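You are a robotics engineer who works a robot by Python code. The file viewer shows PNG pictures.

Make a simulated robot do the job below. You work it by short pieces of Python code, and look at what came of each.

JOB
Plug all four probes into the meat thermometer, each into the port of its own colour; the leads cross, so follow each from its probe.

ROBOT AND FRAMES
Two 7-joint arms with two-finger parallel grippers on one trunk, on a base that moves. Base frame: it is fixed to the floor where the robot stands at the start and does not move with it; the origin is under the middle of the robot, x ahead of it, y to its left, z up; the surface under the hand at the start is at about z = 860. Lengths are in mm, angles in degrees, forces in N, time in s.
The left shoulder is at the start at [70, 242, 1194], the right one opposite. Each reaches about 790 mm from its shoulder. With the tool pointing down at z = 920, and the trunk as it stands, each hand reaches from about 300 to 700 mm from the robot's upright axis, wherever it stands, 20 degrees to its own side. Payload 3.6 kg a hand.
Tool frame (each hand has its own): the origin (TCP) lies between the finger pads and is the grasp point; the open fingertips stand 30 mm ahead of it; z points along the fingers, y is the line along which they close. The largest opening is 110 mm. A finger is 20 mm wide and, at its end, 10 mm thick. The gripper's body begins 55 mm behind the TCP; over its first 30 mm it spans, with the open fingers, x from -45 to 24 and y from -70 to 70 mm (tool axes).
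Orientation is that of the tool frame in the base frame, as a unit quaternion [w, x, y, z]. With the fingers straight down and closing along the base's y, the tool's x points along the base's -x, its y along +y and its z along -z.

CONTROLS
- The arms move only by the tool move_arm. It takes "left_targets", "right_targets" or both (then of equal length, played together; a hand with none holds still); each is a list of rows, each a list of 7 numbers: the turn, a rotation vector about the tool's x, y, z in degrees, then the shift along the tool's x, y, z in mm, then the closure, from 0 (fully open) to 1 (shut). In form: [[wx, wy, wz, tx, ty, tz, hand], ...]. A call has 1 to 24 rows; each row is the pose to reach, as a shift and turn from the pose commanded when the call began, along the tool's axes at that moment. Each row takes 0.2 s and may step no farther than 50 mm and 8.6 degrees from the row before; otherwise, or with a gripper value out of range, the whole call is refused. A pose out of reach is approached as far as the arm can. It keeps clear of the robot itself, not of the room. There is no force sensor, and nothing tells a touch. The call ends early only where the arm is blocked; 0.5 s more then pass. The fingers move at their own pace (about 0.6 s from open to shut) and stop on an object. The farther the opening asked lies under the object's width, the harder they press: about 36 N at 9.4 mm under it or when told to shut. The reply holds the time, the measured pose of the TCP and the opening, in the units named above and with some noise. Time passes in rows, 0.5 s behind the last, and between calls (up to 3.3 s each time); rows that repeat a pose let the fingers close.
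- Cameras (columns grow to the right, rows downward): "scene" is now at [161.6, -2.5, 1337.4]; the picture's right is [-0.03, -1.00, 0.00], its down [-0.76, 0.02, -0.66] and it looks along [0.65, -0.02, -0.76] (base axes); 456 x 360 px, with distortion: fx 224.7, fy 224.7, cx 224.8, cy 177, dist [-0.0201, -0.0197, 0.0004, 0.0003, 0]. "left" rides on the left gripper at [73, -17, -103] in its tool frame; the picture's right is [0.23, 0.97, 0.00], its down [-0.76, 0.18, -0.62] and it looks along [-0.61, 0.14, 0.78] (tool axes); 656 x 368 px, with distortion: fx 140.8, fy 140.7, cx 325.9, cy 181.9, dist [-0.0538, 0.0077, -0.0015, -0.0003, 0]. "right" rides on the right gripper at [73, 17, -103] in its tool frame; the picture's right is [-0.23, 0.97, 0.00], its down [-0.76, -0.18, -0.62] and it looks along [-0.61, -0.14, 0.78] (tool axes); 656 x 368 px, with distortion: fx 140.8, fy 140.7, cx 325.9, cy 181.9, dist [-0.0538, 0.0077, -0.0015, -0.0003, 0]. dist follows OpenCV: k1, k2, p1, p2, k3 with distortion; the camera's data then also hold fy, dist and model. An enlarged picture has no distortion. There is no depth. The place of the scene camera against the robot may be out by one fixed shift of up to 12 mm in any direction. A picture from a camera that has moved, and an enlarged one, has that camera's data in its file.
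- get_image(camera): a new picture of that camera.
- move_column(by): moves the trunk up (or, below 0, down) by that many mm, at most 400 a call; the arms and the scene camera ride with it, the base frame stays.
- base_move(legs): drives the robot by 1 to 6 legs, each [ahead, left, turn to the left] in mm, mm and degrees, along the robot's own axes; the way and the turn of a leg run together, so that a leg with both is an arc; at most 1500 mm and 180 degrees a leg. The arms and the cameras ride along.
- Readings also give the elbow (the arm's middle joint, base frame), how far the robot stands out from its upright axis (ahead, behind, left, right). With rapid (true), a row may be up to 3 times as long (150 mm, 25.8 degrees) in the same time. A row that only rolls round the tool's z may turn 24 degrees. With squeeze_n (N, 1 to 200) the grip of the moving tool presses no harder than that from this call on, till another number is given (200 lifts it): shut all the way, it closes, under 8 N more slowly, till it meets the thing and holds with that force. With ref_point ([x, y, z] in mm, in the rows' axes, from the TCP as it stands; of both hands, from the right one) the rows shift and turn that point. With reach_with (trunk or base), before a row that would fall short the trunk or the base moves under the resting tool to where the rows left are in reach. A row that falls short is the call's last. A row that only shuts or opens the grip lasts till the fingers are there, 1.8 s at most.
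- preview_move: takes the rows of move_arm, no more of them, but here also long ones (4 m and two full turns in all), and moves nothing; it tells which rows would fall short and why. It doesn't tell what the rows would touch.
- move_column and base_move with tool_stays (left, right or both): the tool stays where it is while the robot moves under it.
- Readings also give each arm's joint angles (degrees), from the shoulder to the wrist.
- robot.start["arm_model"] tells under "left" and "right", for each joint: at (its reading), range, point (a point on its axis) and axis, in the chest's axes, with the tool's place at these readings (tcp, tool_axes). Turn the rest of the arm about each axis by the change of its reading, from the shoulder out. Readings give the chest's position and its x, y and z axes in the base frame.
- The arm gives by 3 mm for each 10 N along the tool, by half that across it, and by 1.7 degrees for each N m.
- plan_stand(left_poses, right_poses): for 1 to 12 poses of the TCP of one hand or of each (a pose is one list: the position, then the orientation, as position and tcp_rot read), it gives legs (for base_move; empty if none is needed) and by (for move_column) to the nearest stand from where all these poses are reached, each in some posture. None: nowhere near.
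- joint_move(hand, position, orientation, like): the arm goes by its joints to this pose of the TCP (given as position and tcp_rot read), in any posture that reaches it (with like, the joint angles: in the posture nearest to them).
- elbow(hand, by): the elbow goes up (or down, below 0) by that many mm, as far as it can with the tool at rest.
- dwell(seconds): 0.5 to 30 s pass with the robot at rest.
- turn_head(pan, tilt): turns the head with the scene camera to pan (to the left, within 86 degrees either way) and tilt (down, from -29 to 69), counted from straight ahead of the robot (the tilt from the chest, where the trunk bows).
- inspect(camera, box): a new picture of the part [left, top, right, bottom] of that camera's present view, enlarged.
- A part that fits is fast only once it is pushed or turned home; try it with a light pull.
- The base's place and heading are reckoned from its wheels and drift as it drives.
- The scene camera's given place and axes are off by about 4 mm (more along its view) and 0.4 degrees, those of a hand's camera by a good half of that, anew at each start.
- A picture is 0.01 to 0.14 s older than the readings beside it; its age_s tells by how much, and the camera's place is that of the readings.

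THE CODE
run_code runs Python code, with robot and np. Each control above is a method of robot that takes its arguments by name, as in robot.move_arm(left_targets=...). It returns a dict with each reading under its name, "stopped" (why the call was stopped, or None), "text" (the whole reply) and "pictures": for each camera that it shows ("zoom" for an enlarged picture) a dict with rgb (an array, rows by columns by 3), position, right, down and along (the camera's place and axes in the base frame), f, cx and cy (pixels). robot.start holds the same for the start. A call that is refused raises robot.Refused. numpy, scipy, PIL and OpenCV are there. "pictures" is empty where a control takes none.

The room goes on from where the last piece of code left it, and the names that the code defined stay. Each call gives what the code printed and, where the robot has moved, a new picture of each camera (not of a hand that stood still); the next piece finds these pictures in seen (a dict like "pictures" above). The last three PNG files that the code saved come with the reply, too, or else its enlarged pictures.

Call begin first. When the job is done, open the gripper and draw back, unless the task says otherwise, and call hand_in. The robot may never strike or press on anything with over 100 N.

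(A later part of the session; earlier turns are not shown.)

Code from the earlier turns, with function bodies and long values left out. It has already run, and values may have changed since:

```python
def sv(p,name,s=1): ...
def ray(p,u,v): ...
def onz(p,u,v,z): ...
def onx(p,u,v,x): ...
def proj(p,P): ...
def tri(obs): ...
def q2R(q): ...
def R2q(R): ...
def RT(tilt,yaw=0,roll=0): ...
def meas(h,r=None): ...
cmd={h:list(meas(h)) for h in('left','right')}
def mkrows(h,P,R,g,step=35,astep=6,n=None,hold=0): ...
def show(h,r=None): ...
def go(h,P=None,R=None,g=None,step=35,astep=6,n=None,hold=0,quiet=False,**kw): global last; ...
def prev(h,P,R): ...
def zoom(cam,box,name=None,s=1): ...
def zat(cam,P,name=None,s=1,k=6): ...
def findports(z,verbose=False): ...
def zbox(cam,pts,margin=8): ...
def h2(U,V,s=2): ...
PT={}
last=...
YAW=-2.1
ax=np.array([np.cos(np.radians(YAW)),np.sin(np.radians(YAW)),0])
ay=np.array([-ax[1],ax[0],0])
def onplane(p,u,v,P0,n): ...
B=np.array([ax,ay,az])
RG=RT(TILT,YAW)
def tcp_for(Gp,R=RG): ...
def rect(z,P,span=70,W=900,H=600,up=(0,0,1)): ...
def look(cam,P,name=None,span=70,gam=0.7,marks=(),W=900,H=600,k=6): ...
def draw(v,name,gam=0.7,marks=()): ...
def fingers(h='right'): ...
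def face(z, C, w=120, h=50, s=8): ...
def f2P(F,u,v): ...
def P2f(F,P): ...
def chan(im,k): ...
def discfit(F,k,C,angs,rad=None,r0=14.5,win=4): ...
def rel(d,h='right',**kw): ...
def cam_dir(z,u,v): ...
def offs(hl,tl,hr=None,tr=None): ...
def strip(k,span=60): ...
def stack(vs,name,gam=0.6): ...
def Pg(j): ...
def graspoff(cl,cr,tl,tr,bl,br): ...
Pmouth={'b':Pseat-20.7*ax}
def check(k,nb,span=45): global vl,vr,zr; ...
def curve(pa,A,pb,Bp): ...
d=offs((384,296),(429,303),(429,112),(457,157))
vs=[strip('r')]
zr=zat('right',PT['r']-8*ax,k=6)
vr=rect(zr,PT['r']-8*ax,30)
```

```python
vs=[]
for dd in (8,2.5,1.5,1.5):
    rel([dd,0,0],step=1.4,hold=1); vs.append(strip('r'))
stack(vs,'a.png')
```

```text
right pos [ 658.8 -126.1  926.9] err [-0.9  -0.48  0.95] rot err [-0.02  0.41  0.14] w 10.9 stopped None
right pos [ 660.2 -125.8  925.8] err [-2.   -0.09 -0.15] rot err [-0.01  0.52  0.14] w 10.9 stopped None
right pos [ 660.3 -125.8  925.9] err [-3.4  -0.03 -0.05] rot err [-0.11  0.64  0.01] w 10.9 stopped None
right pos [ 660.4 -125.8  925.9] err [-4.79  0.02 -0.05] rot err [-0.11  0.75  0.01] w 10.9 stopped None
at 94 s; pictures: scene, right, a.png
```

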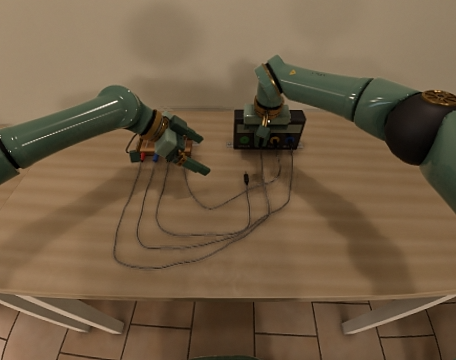

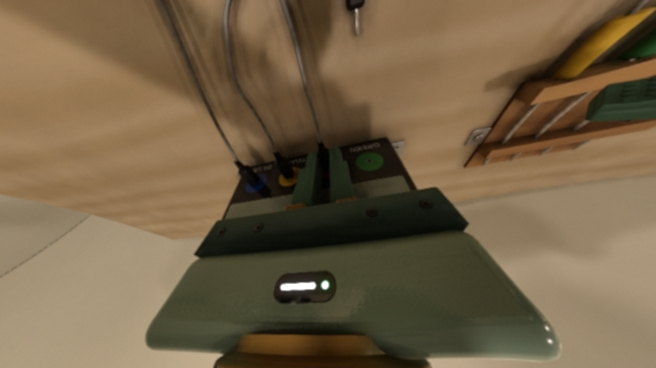

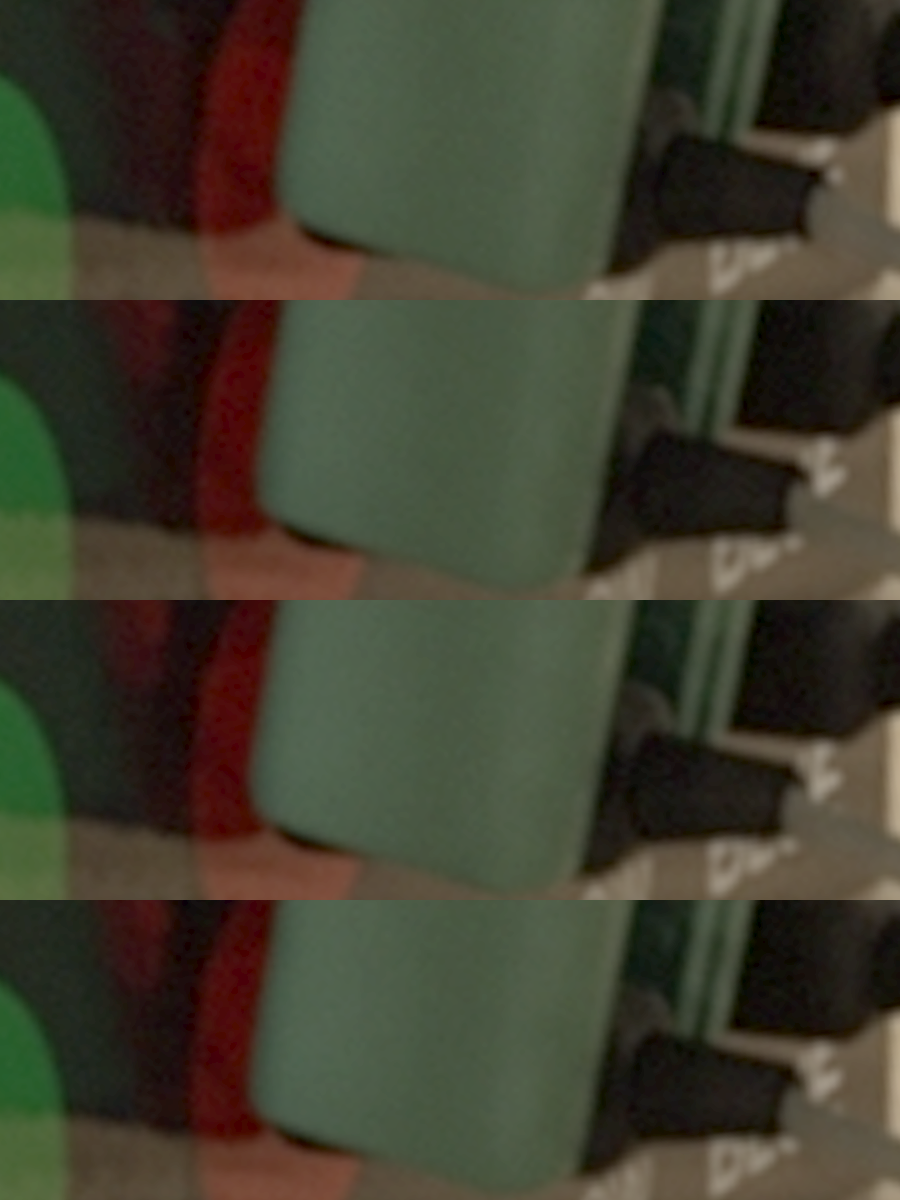

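```python
vs=[]
rel([-7.5,0,0],step=2,hold=1); vs.append(strip('r'))
rel([5,0,0],step=2,hold=1)
rel([-3.2,0,0],step=2,hold=0)
go('right',g=0.76,hold=2)
rel([-12,0,25],step=10)
rel([-70,20,20],step=25,hold=1); vs.append(strip('r'))
stack(vs,'c.png')
go('left',[520,110,950],RT(45,-80),hold=1)
go('right',Pg(0)+[0,0,30],RG,g=0.78,step=20,hold=2)
G=PT['t0']-30*ax
vl=look('left',G+[0,0,10],'a.png',140,k=6)
vr=look('right',G,'b.png',130,k=3.5)
```

```text
right pos [ 659.9 -125.9  925.5] err [ 2.2  -0.35 -0.45] rot err [-0.04 -0.17  0.25] w 10.9 stopped None
right pos [ 660.2 -125.9  925.8] err [-2.5  -0.17 -0.15] rot err [0.1  0.52 0.15] w 10.9 stopped None
right pos [ 660.  -125.8  925.5] err [ 0.5  -0.19 -0.45] rot err [-0.04 -0.06  0.25] w 10.9 stopped None
right pos [ 660.7 -126.1  925.6] err [ 1.2  -0.49 -0.35] rot err [-0.04 -0.06  0.25] w 26.7 stopped None
right pos [ 648.6 -125.4  950.7] err [ 1.09 -0.22 -0.25] rot err [-0.04 -0.06  0.25] w 26.7 stopped None
right pos [ 579.3 -103.4  971.1] err [ 1.01 -0.78  0.15] rot err [-0.14 -0.17  0.13] w 26.7 stopped None
left pos [518.6 108.5 948.7] err [-1.4 -1.5 -1.3] rot err [ 0.01  0.17 -0.06] w 109.9 stopped None
right pos [550.  -74.4 923.7] err [ 1.48  1.04 -0.14] rot err [-0.04  0.05  0.25] w 24.1 stopped None
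at 102 s; pictures: scene, right, left, c.png, a.png, b.png
```

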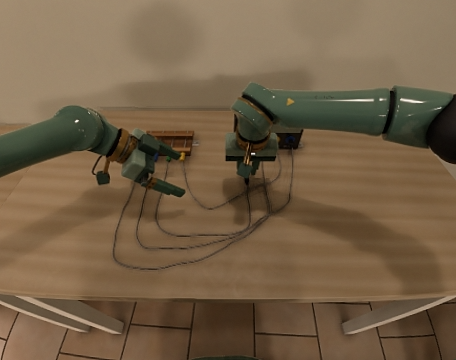

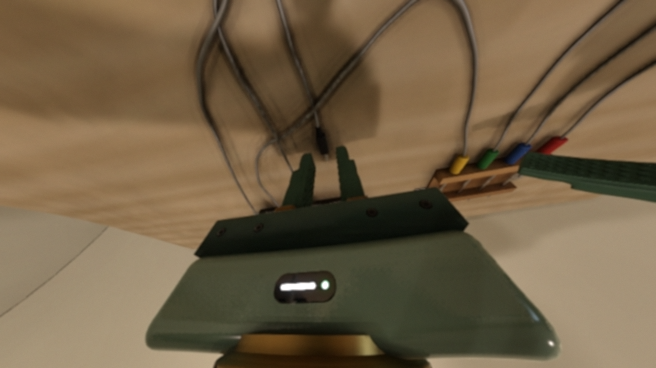

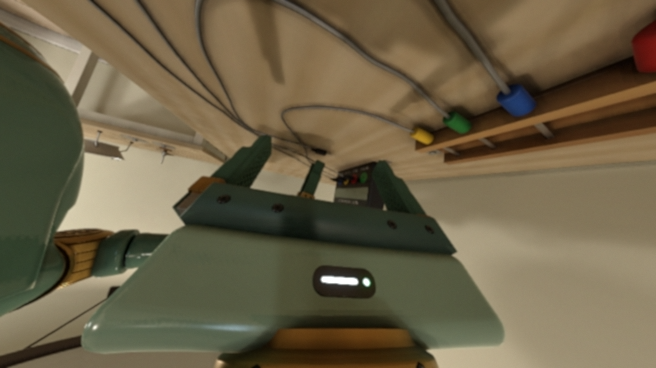

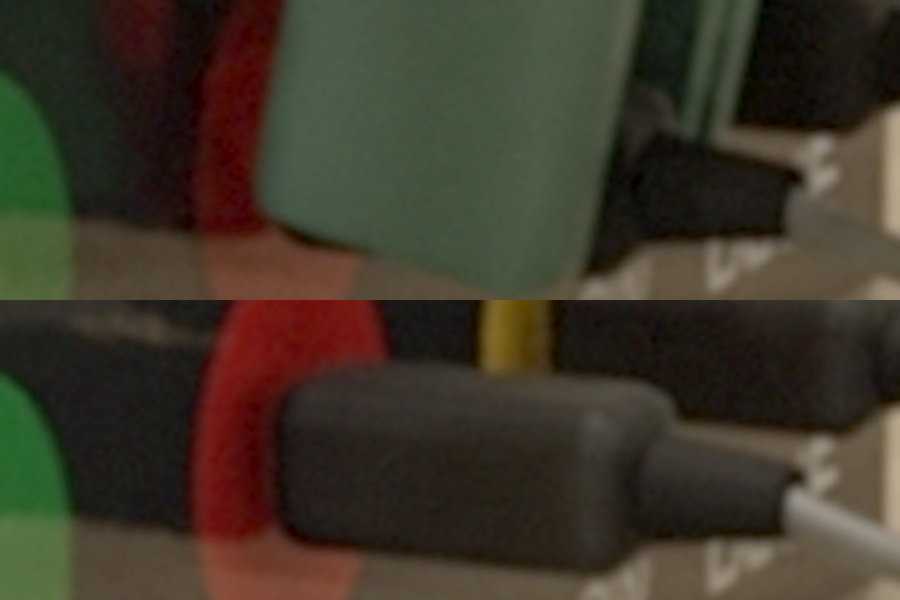

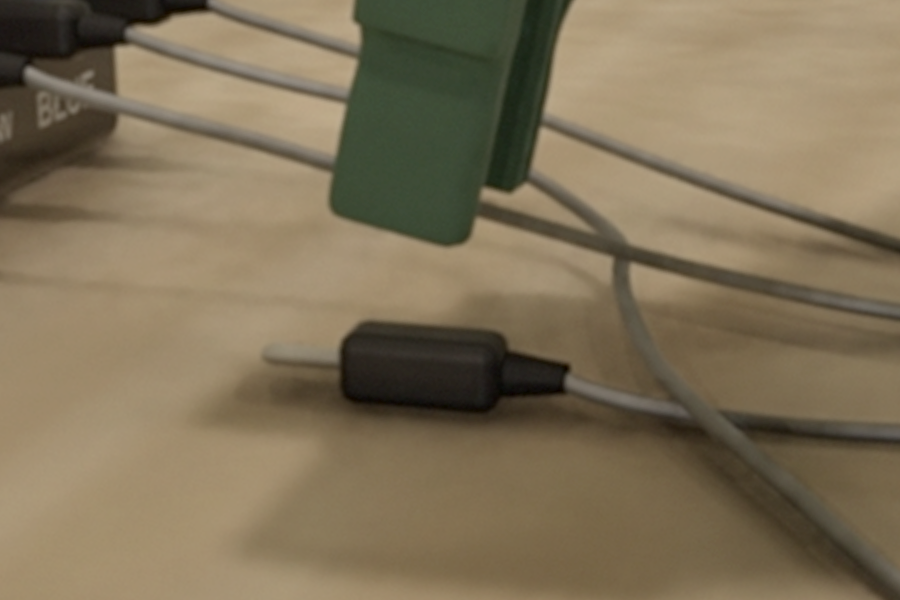

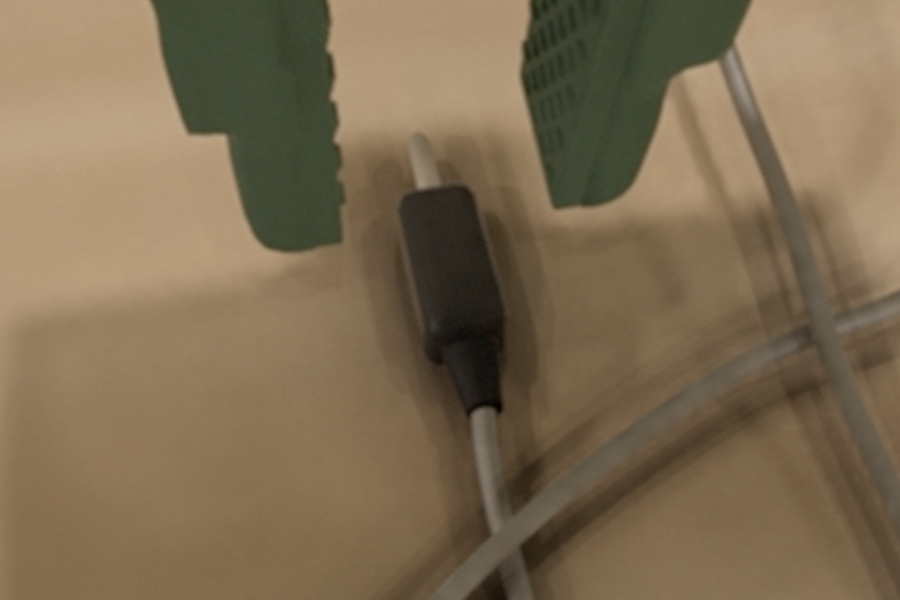

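```python
d=graspoff((512,191),(553,208),(263,353),(418,135),(568,380),(484,409))
d[1]+=17.9-14.6; print(d, cmd['right'][0]+d@B)
Pg0=cmd['right'][0]+d@B; Pg0[2]=893.2
go('right',Pg0+[0,0,12],RG,step=10)
go('right',Pg0+[0,0,1.5],RG,step=4,hold=2)
vl=look('left',G+[0,0,5],'a.png',110)
vr=look('right',G+[0,0,5],'b.png',90)
```

```text
[0.61, 0.61] [0.75, 0.75] [0.55, 0.55] plug vec [50.52 -0.1   0.15] move [  0.36  -7.24 -31.23] [  0.34  -6.8  -30.64]
[  0.35  -3.72 -30.94] [548.73 -79.17 892.91]
right pos [551.  -78.4 904. ] err [ 2.27  0.77 -1.2 ] rot err [-0.03  0.18  0.25] w 24.1 stopped None
right pos [549.4 -78.1 892.8] err [ 0.67  1.07 -1.9 ] rot err [-0.14  0.17  0.13] w 24.1 stopped None
at 104 s; pictures: scene, right, a.png, b.png
```

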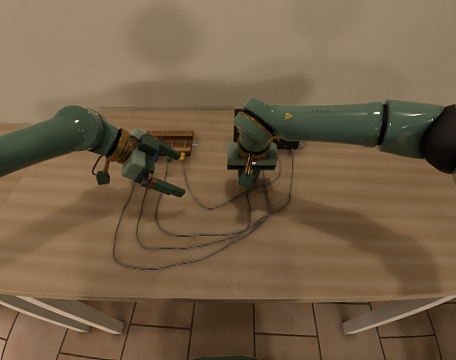

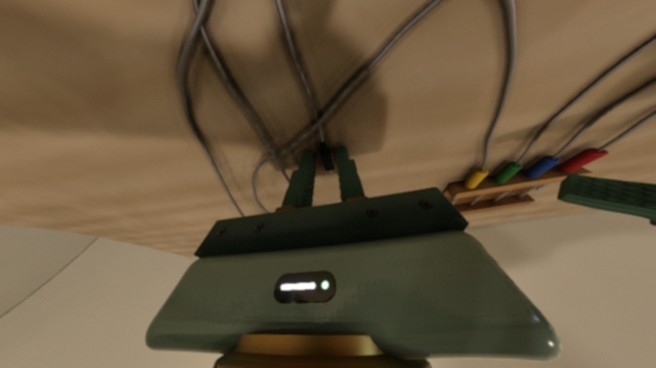

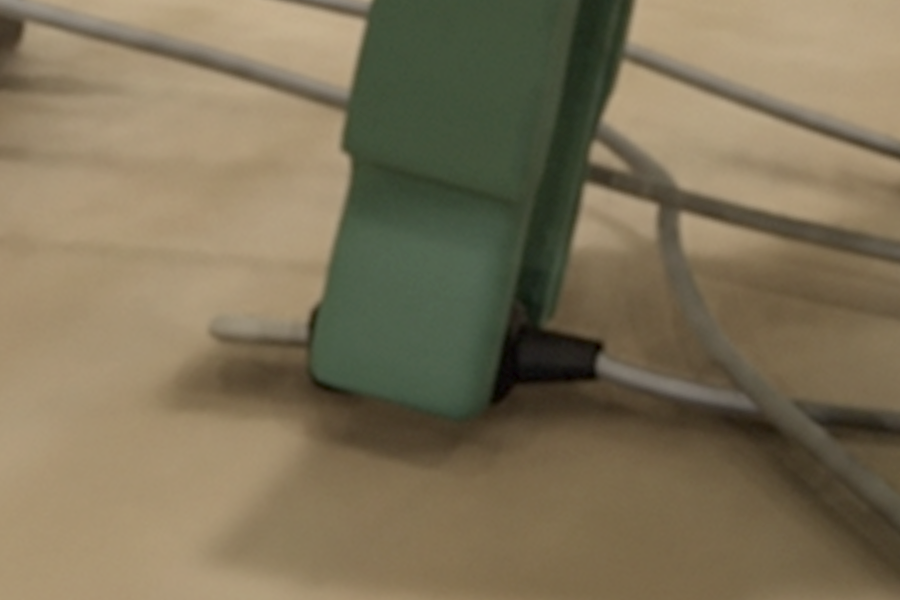

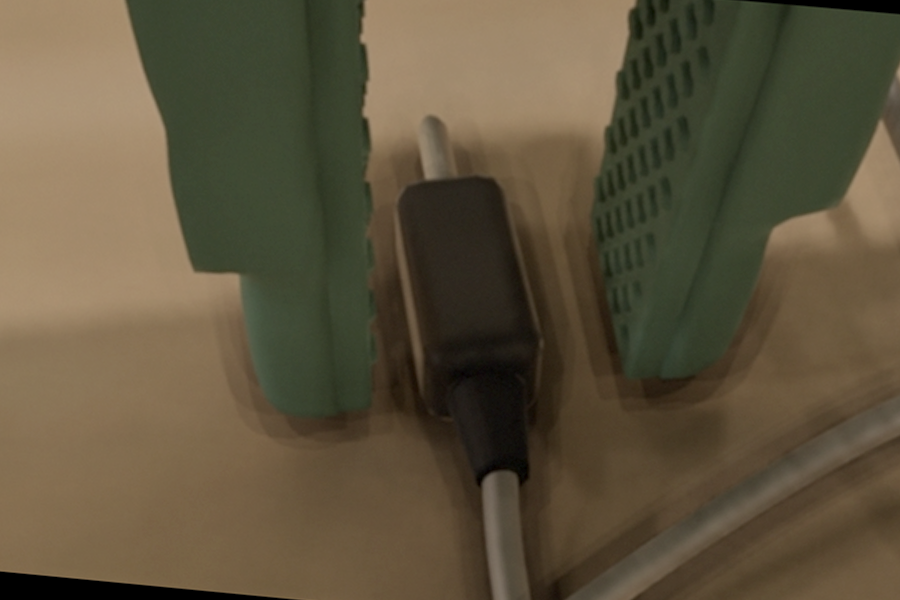

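```python
rel([0.3,1.1,-1.8],hold=1)
go('right',g=0.84,hold=1)
go('right',g=1.0,hold=3,squeeze_n=60)
v0=look('left',G+[0,0,5],None,110,H=400); vr0=look('right',G+[0,0,5],None,90,H=400); stack([v0,vr0],'c.png')
Pgrasp0=cmd['right'][0].copy()
Pmouth['g']=Pmouth['r']+45.9*ay
rel([3,0,4],step=4)
rel([45,0,8],step=8)
go('right',Pmouth['g']-18*ax,RG,step=8)
go('left',[575,100,960],RT(45,-80),hold=1)
go('right',Pmouth['g']-7*ax,RG,step=5,hold=2)
check('g','r')
```

```text
right pos [549.8 -75.8 891.8] err [ 0.73  2.28 -1.1 ] rot err [-0.14  0.17  0.13] w 24.1 stopped None
right pos [549.4 -75.9 892.2] err [ 0.33  2.18 -0.7 ] rot err [-0.14  0.17  0.13] w 17.6 stopped None
right pos [549.9 -75.8 891.6] err [ 0.83  2.28 -1.3 ] rot err [-0.14  0.17  0.13] w 10.7 stopped None
right pos [552.9 -77.8 896.4] err [ 0.83  0.39 -0.5 ] rot err [-0.14  0.17  0.13] w 10.7 stopped None
right pos [598.7 -79.6 904.6] err [ 1.66  0.24 -0.3 ] rot err [-0.16 -0.29  0.24] w 10.7 stopped None
right pos [628.2 -79.1 925.6] err [ 0.3  -0.57 -0.35] rot err [-0.14 -0.17  0.13] w 10.7 stopped None
left pos [572.6 100.7 959.1] err [-2.4  0.7 -0.9] rot err [ 0.    0.25 -0.27] w 109.9 stopped None
right pos [640.7 -79.6 926.9] err [ 1.8  -0.67  0.95] rot err [-0.24 -0.17  0.  ] w 10.7 stopped None
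at 113 s; pictures: scene, right, left, c.png, a.png, b.png
```

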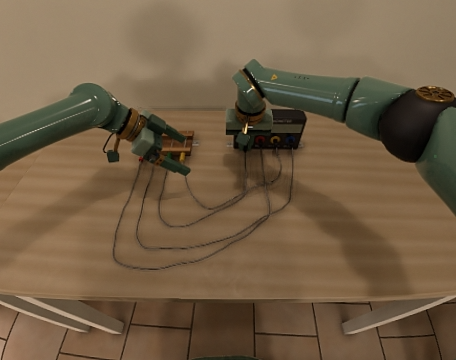

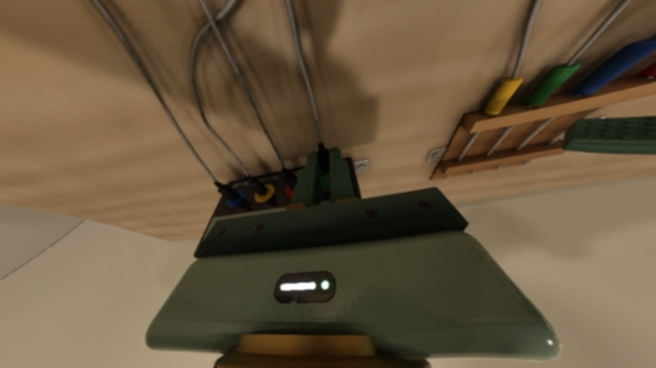

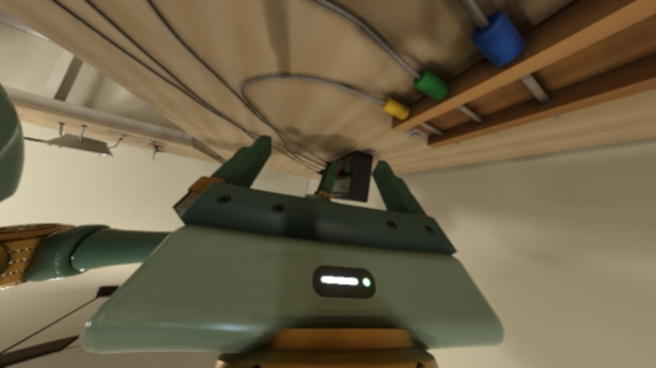

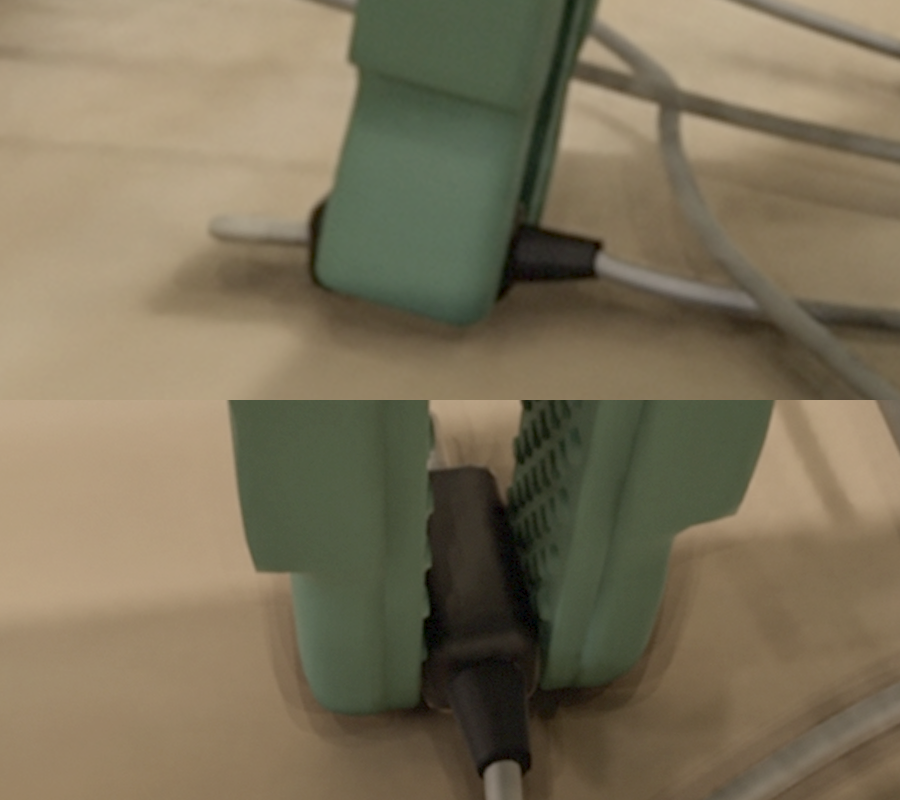

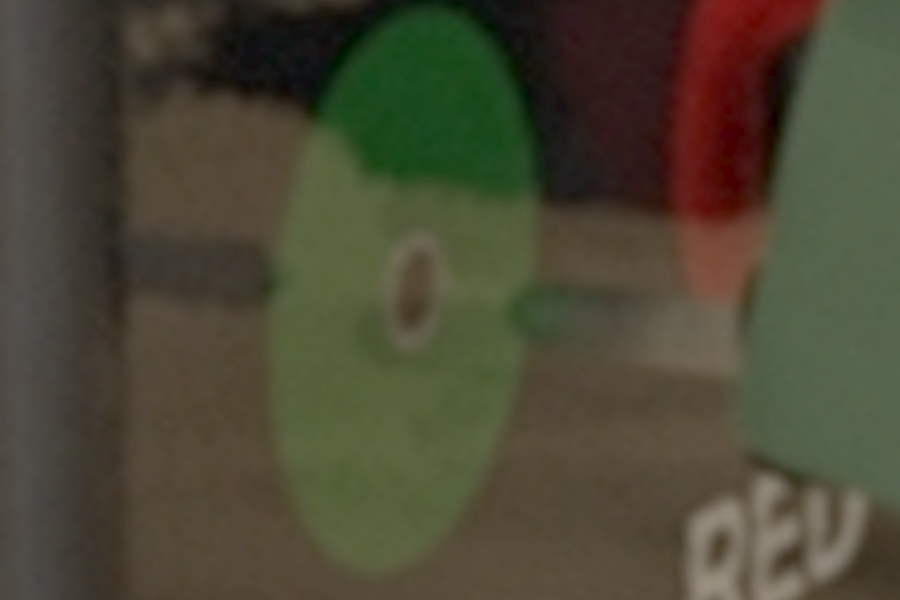

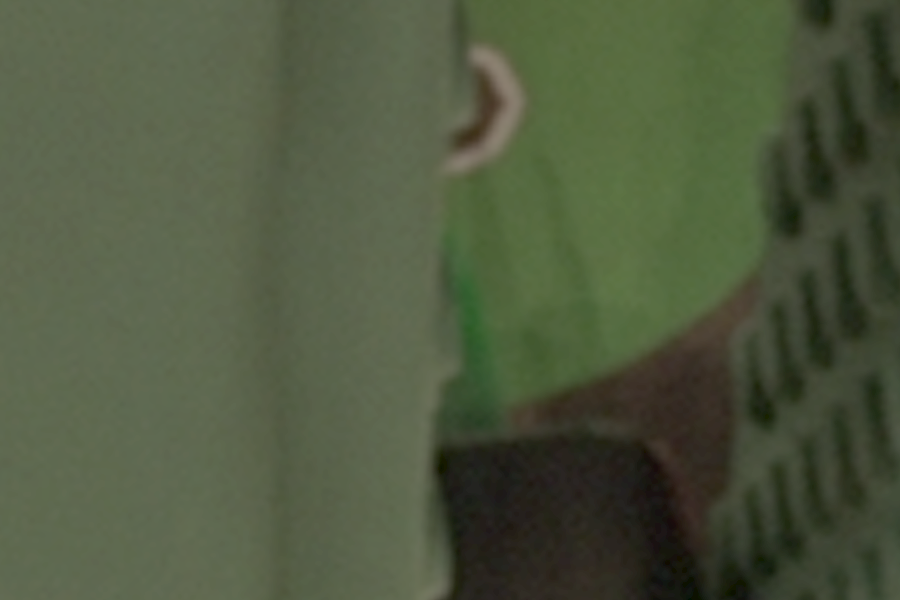

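```python
d=offs((413,290),(541,312),(437,106),(430,264))
rel([d[0]-3.3,d[1],d[2]],step=2,hold=2)
check('g','r')
```

```text
hole - tipcentre [ 7.92 -1.39 -0.02] [1.78, 1.78] [1.71, 1.71]
right pos [644.5 -80.1 926.7] err [1.03 0.38 0.77] rot err [-0.24 -0.17  0.  ] w 10.7 stopped None
at 114 s; pictures: scene, right, a.png, b.png
```

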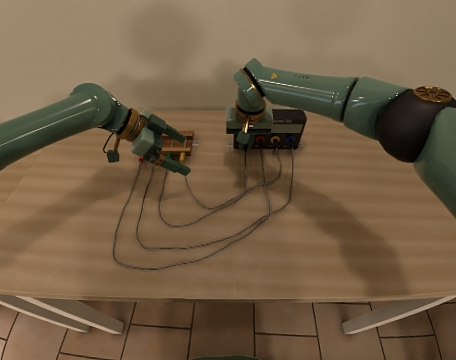

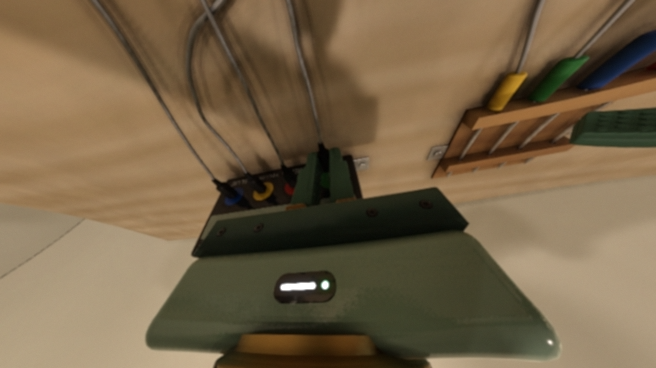

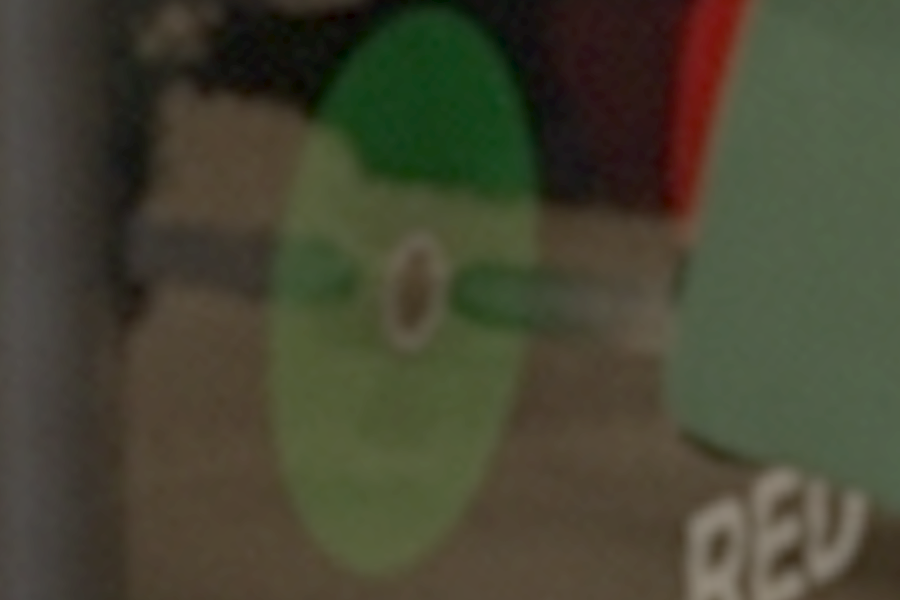

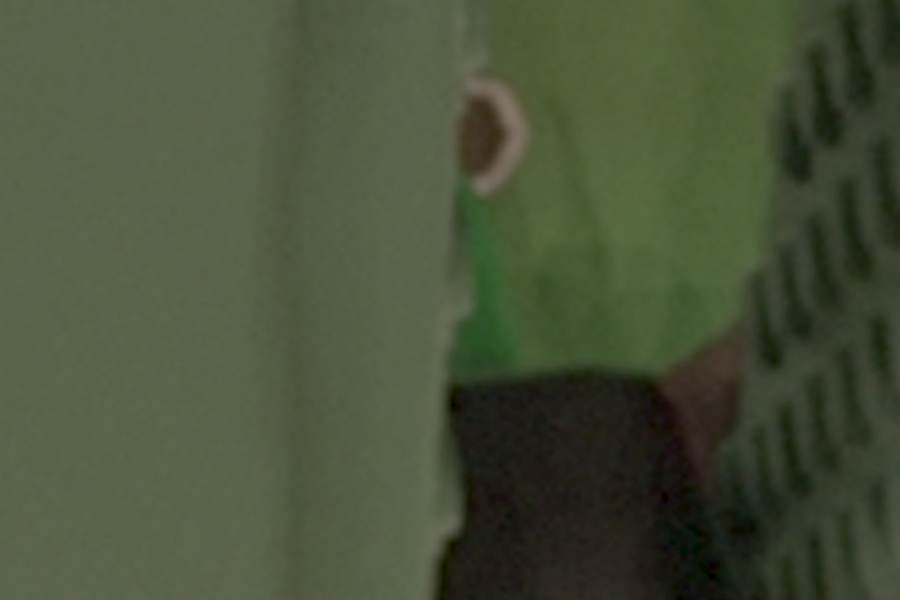

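```python
d=offs((413,292),(481,291),(440,137),(443,210))
rel([1.6,d[1]*0.8,d[2]*0.8],hold=2)
check('g','r')
```

```text
hole - tipcentre [ 4.18 -0.51 -0.55] [1.28, 1.28] [1.16, 1.16]
right pos [645.6 -79.9 924.2] err [ 0.55  1.05 -1.29] rot err [-0.24 -0.17  0.  ] w 10.7 stopped None
at 114 s; pictures: scene, a.png, b.png
```

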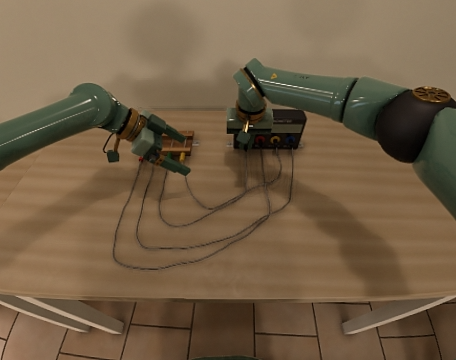

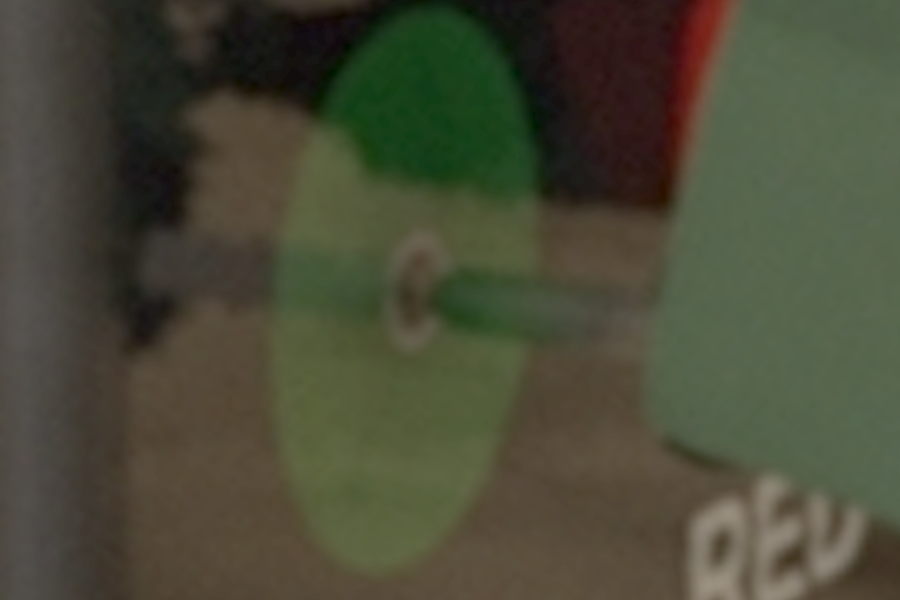

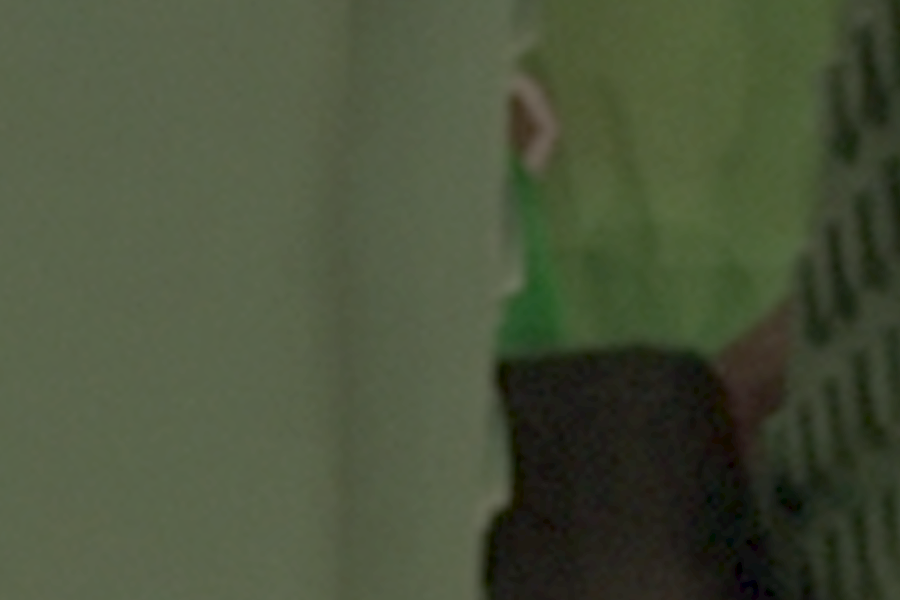

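```python
d=offs((414,291),(460,297),(470,133),(492,185))
rel([0.8,d[1]*0.8,d[2]*0.8],hold=1)
vs=[strip('g')]
for dd in (3.5,4):
    rel([dd,0,0],step=1.4,hold=1); vs.append(strip('g'))
stack(vs,'a.png')
zr=zat('right',PT['g']-8*ax,k=6); vr=rect(zr,PT['g']-8*ax,30); draw(vr,'b.png',0.55)
```

```text
hole - tipcentre [2.44 0.41 0.18] [1.22, 1.22] [1.15, 1.15]
right pos [646.8 -80.6 925.3] err [ 0.94  0.05 -0.33] rot err [-0.14 -0.29  0.13] w 10.7 stopped None
right pos [649.3 -82.5 925.2] err [-0.06 -1.72 -0.43] rot err [-0.03 -0.17  0.14] w 10.7 stopped None
right pos [654.  -79.6 926.5] err [0.64 1.33 0.87] rot err [-0.03 -0.06  0.14] w 10.7 stopped None
at 117 s; pictures: scene, right, a.png, b.png
```

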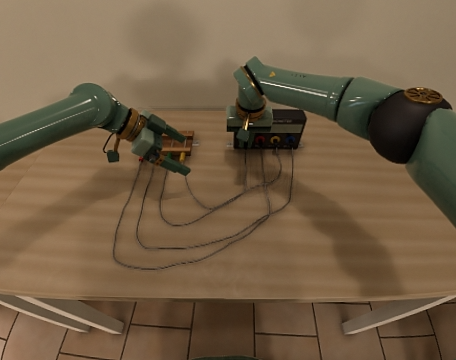

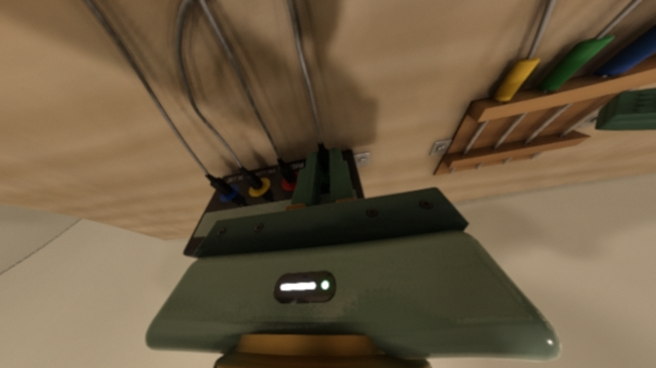

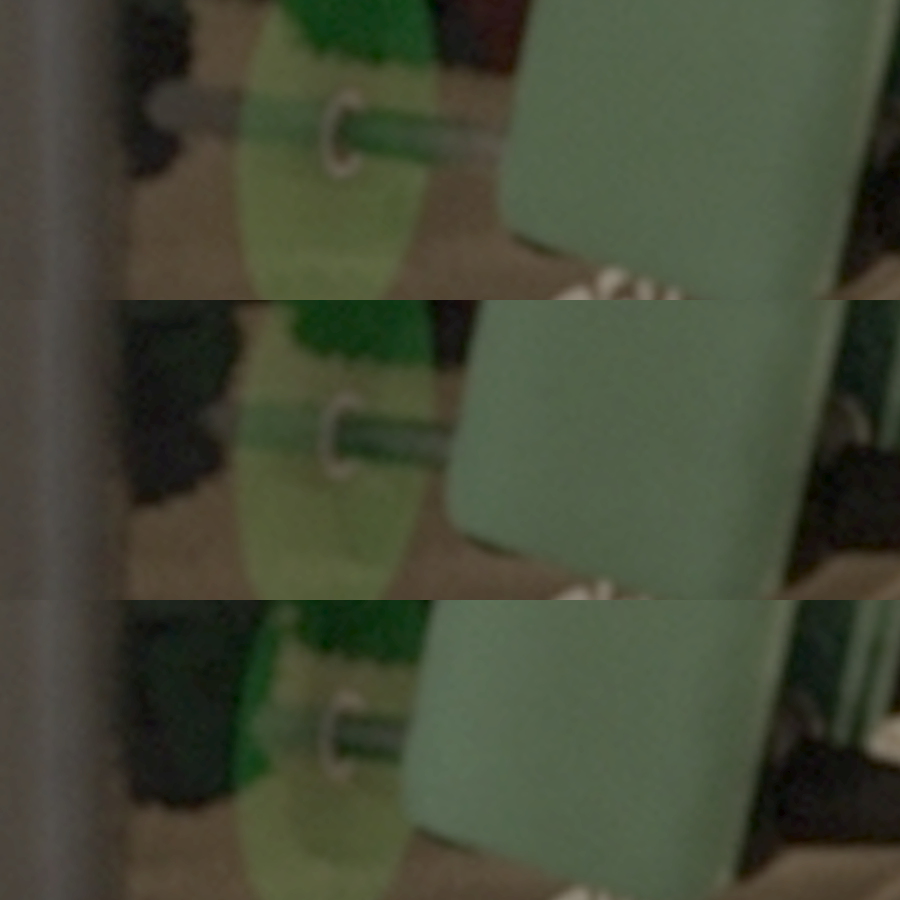

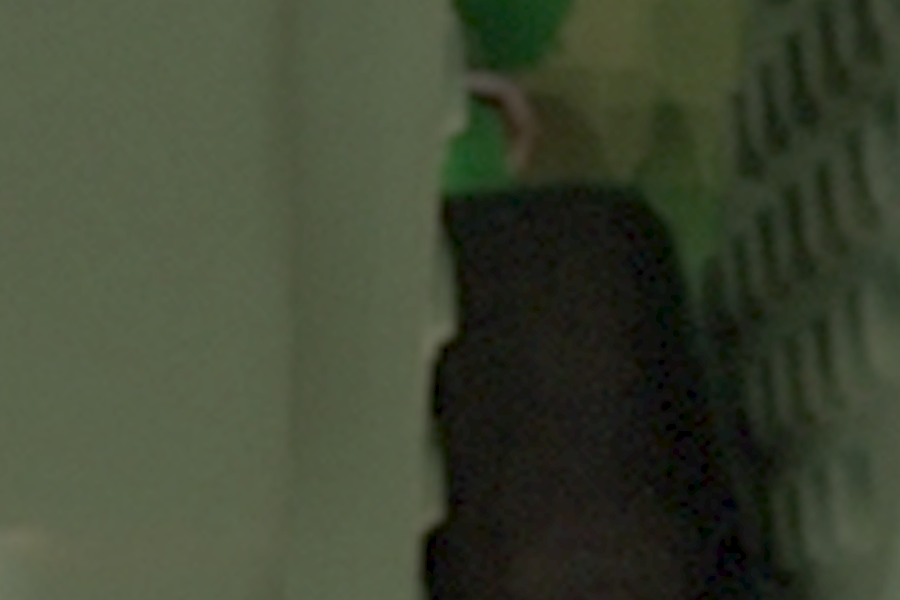

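```python
vs=[]
for dd in (8,2.5,1.5,1.5):
    rel([dd,0,0],step=1.4,hold=1); vs.append(strip('g'))
stack(vs,'a.png')
```

```text
right pos [659.9 -80.1 925.2] err [-1.45  1.12 -0.43] rot err [-0.01  0.18  0.03] w 10.7 stopped None
right pos [660.7 -80.4 925.4] err [-3.15  0.91 -0.23] rot err [0.09 0.41 0.26] w 10.7 stopped None
right pos [660.8 -80.3 925.5] err [-4.55  1.06 -0.13] rot err [-0.01  0.52  0.14] w 10.7 stopped None
right pos [660.9 -80.3 925.6] err [-5.95  1.12 -0.03] rot err [-0.    0.64  0.02] w 10.7 stopped None
at 121 s; pictures: scene, right, a.png
```

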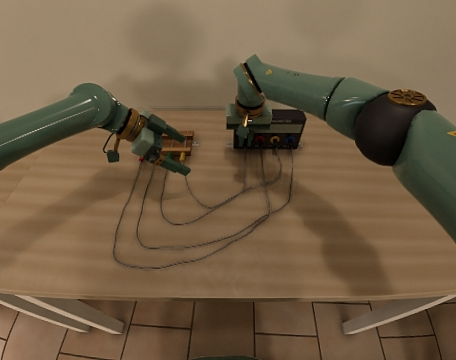

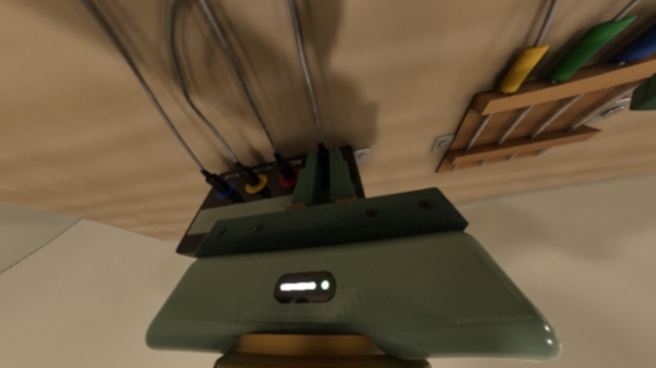

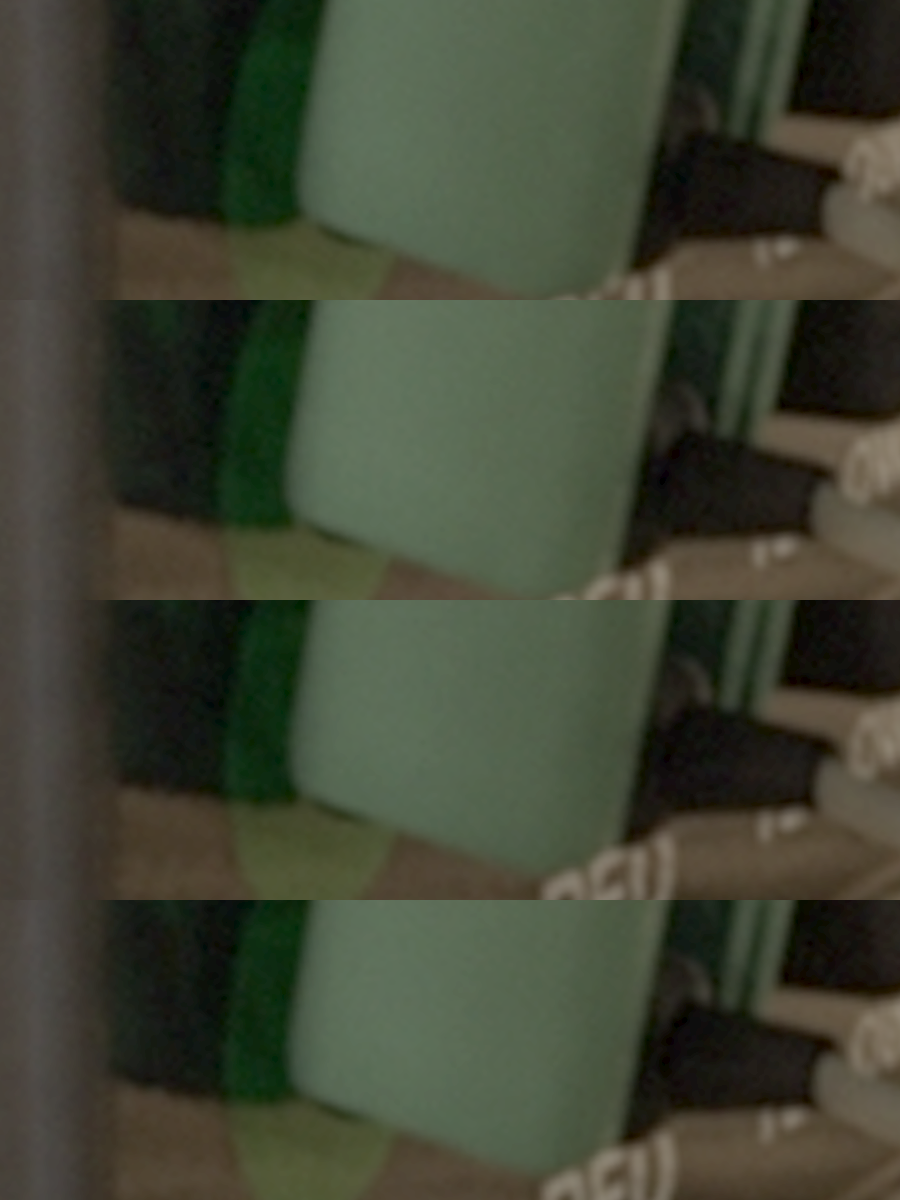

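```python
vs=[]
rel([-8.3,0,0],step=2,hold=1); vs.append(strip('g'))
rel([5,0,0],step=2,hold=1)
rel([-3.0,0.7,0],step=2,hold=0)
go('right',g=0.76,hold=2)
rel([-12,0,25],step=10)
rel([-70,-20,40],step=25,hold=1); vs.append(strip('g'))
stack(vs,'c.png')
go('right',[540,-230,1050],RT(25,YAW),step=30)
go('left',[640,70,1010],RT(40,-88))
go('left',[694,25,990],RT(35,-92),hold=2)
vl=look('left',(PT['r']+PT['y'])/2-12*ax,'a.png',90,gam=0.5,W=900,H=900,k=5)
```

```text
right pos [660.4 -80.3 925.1] err [ 1.85  0.82 -0.53] rot err [-0.13 -0.17  0.01] w 10.7 stopped None
right pos [660.7 -80.4 925.4] err [-2.85  0.9  -0.23] rot err [-0.13  0.41  0.13] w 10.7 stopped None
right pos [660.6 -80.3 925.2] err [ 0.02  0.19 -0.43] rot err [-0.02  0.05  0.14] w 10.7 stopped None
right pos [663.2 -79.6 924.6] err [ 2.62  0.89 -1.03] rot err [-0.02  0.05  0.14] w 26.7 stopped None
right pos [648.5 -81.4 949.9] err [-0.09 -1.35 -0.73] rot err [-0.02  0.05  0.14] w 26.7 stopped None
right pos [578.6 -97.8 990.5] err [ 0.7  -0.33 -0.13] rot err [-0.03 -0.06  0.14] w 26.7 stopped None
right pos [ 540.1 -230.  1048. ] err [ 0.1  0.  -2. ] rot err [ 0.42 -0.08  0.2 ] w 26.7 stopped None
left pos [ 637.9   68.5 1009.4] err [-2.1 -1.5 -0.6] rot err [-0.15 -0.05  0.  ] w 109.9 stopped None
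left pos [667.   48.  999.9] err [-27.   23.    9.9] rot err [-2.61  0.13  1.72] w 109.9 stopped None
at 131 s; pictures: scene, right, left, c.png, a.png
```

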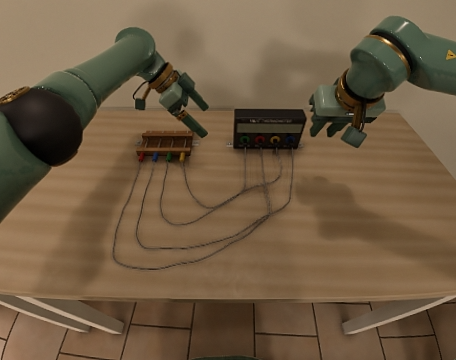

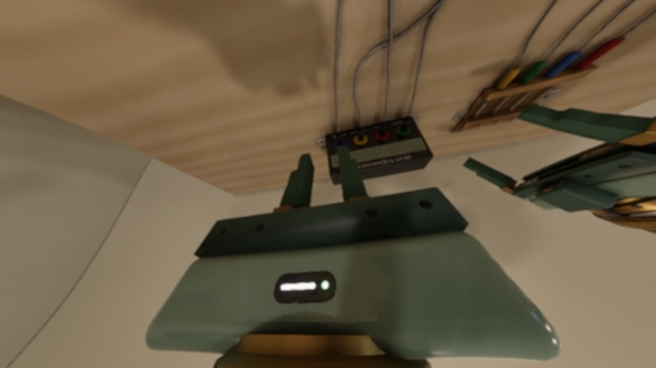

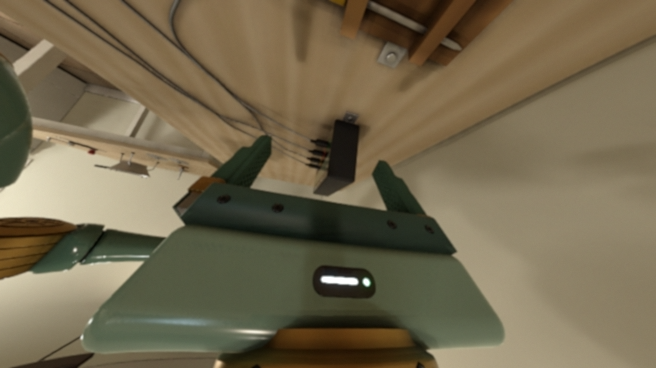

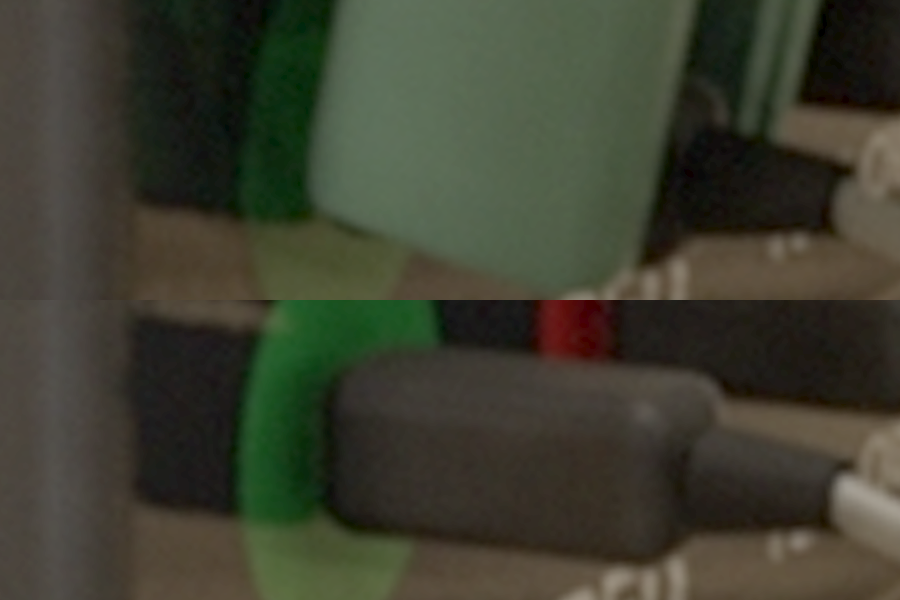

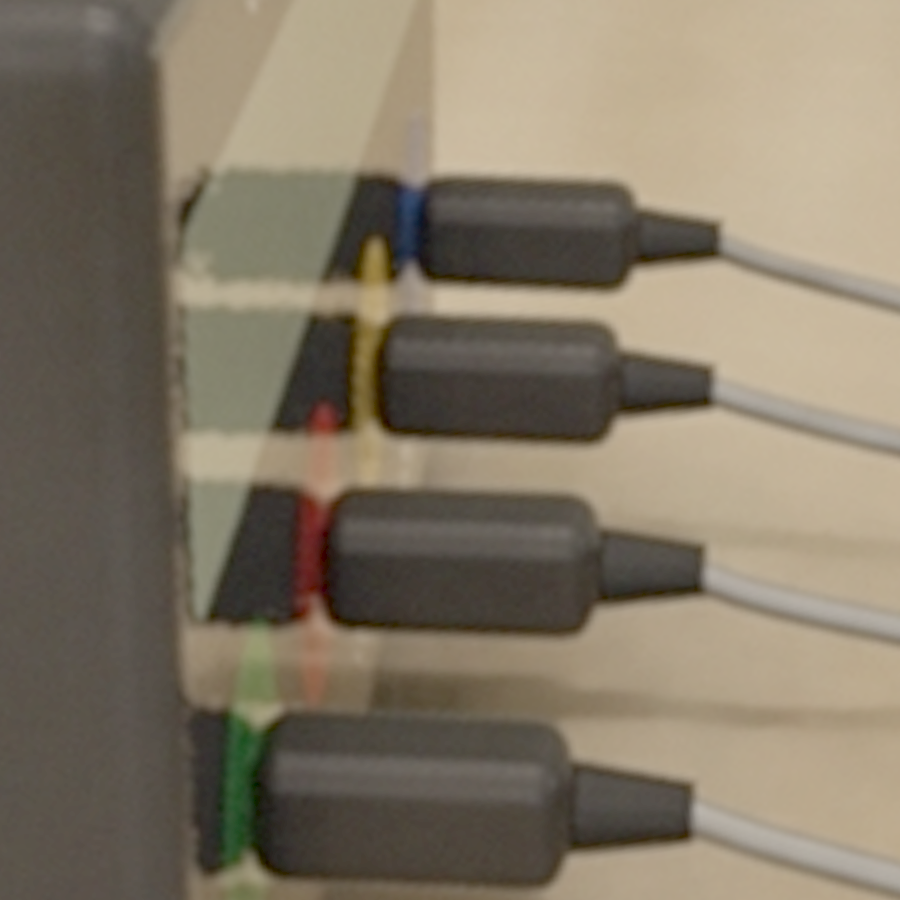

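```python
print(last['text'][:600])
cmd['left']=list(meas('left'))
go('left',[560,160,1100],RT(30,-55),g=0)
go('left',[430,230,1180],RT(10,-15),g=0)
go('right',[440,-270,1180],RT(10,0),g=0,hold=1,squeeze_n=200)
robot.dwell(seconds=2)
z=zoom('scene',[105,100,325,280],'a.png',2.2)
z=zoom('scene',[222,105,312,176],'b.png',2)
z=zoom('scene',[205,170,305,249],'c.png',2)
```

```text
time: 131.1
left_position: [667.0, 48.0, 999.9]
left_tcp_rot: [0.227, 0.671, 0.668, -0.229]
left_gripper_width: 109.9
left_joint angles: [92.5, -0.6, -77.3, 14.6, 141.8, -95.0, -51.0]
left_elbow: [382.5, 212.2, 1166.4]
left hand out of reach, approached as far as the arm can: row 2 (row 2: the arm is stretched; short by 13.0 mm and 1.0 degrees)
right_position: [540.5, -230.1, 1048.0]
right_tcp_rot: [0.216, 0.019, 0.976, -0.001]
right_gripper_width: 26.7
right_joint angles: [109.7, 49.9, -99.6, 110.5, -132.2, 89.8, -141.0]
right_elbow: [286.0, -461.9, 1234.5]
left joints allow a turn about the 
left pos [ 556.4  158.5 1100.8] err [-3.6 -1.5  0.8] rot err [ 0.09 -0.31  0.36] w 109.9 stopped None
left pos [ 427.   230.2 1180.9] err [-3.   0.2  0.9] rot err [-0.07 -0.63  0.36] w 109.9 stopped None
right pos [ 440.2 -270.2 1179.1] err [ 0.2 -0.2 -0.9] rot err [ 0.23 -0.1   0.02] w 110.1 stopped None
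at 139 s; pictures: scene, right, left, a.png, b.png, c.png
```

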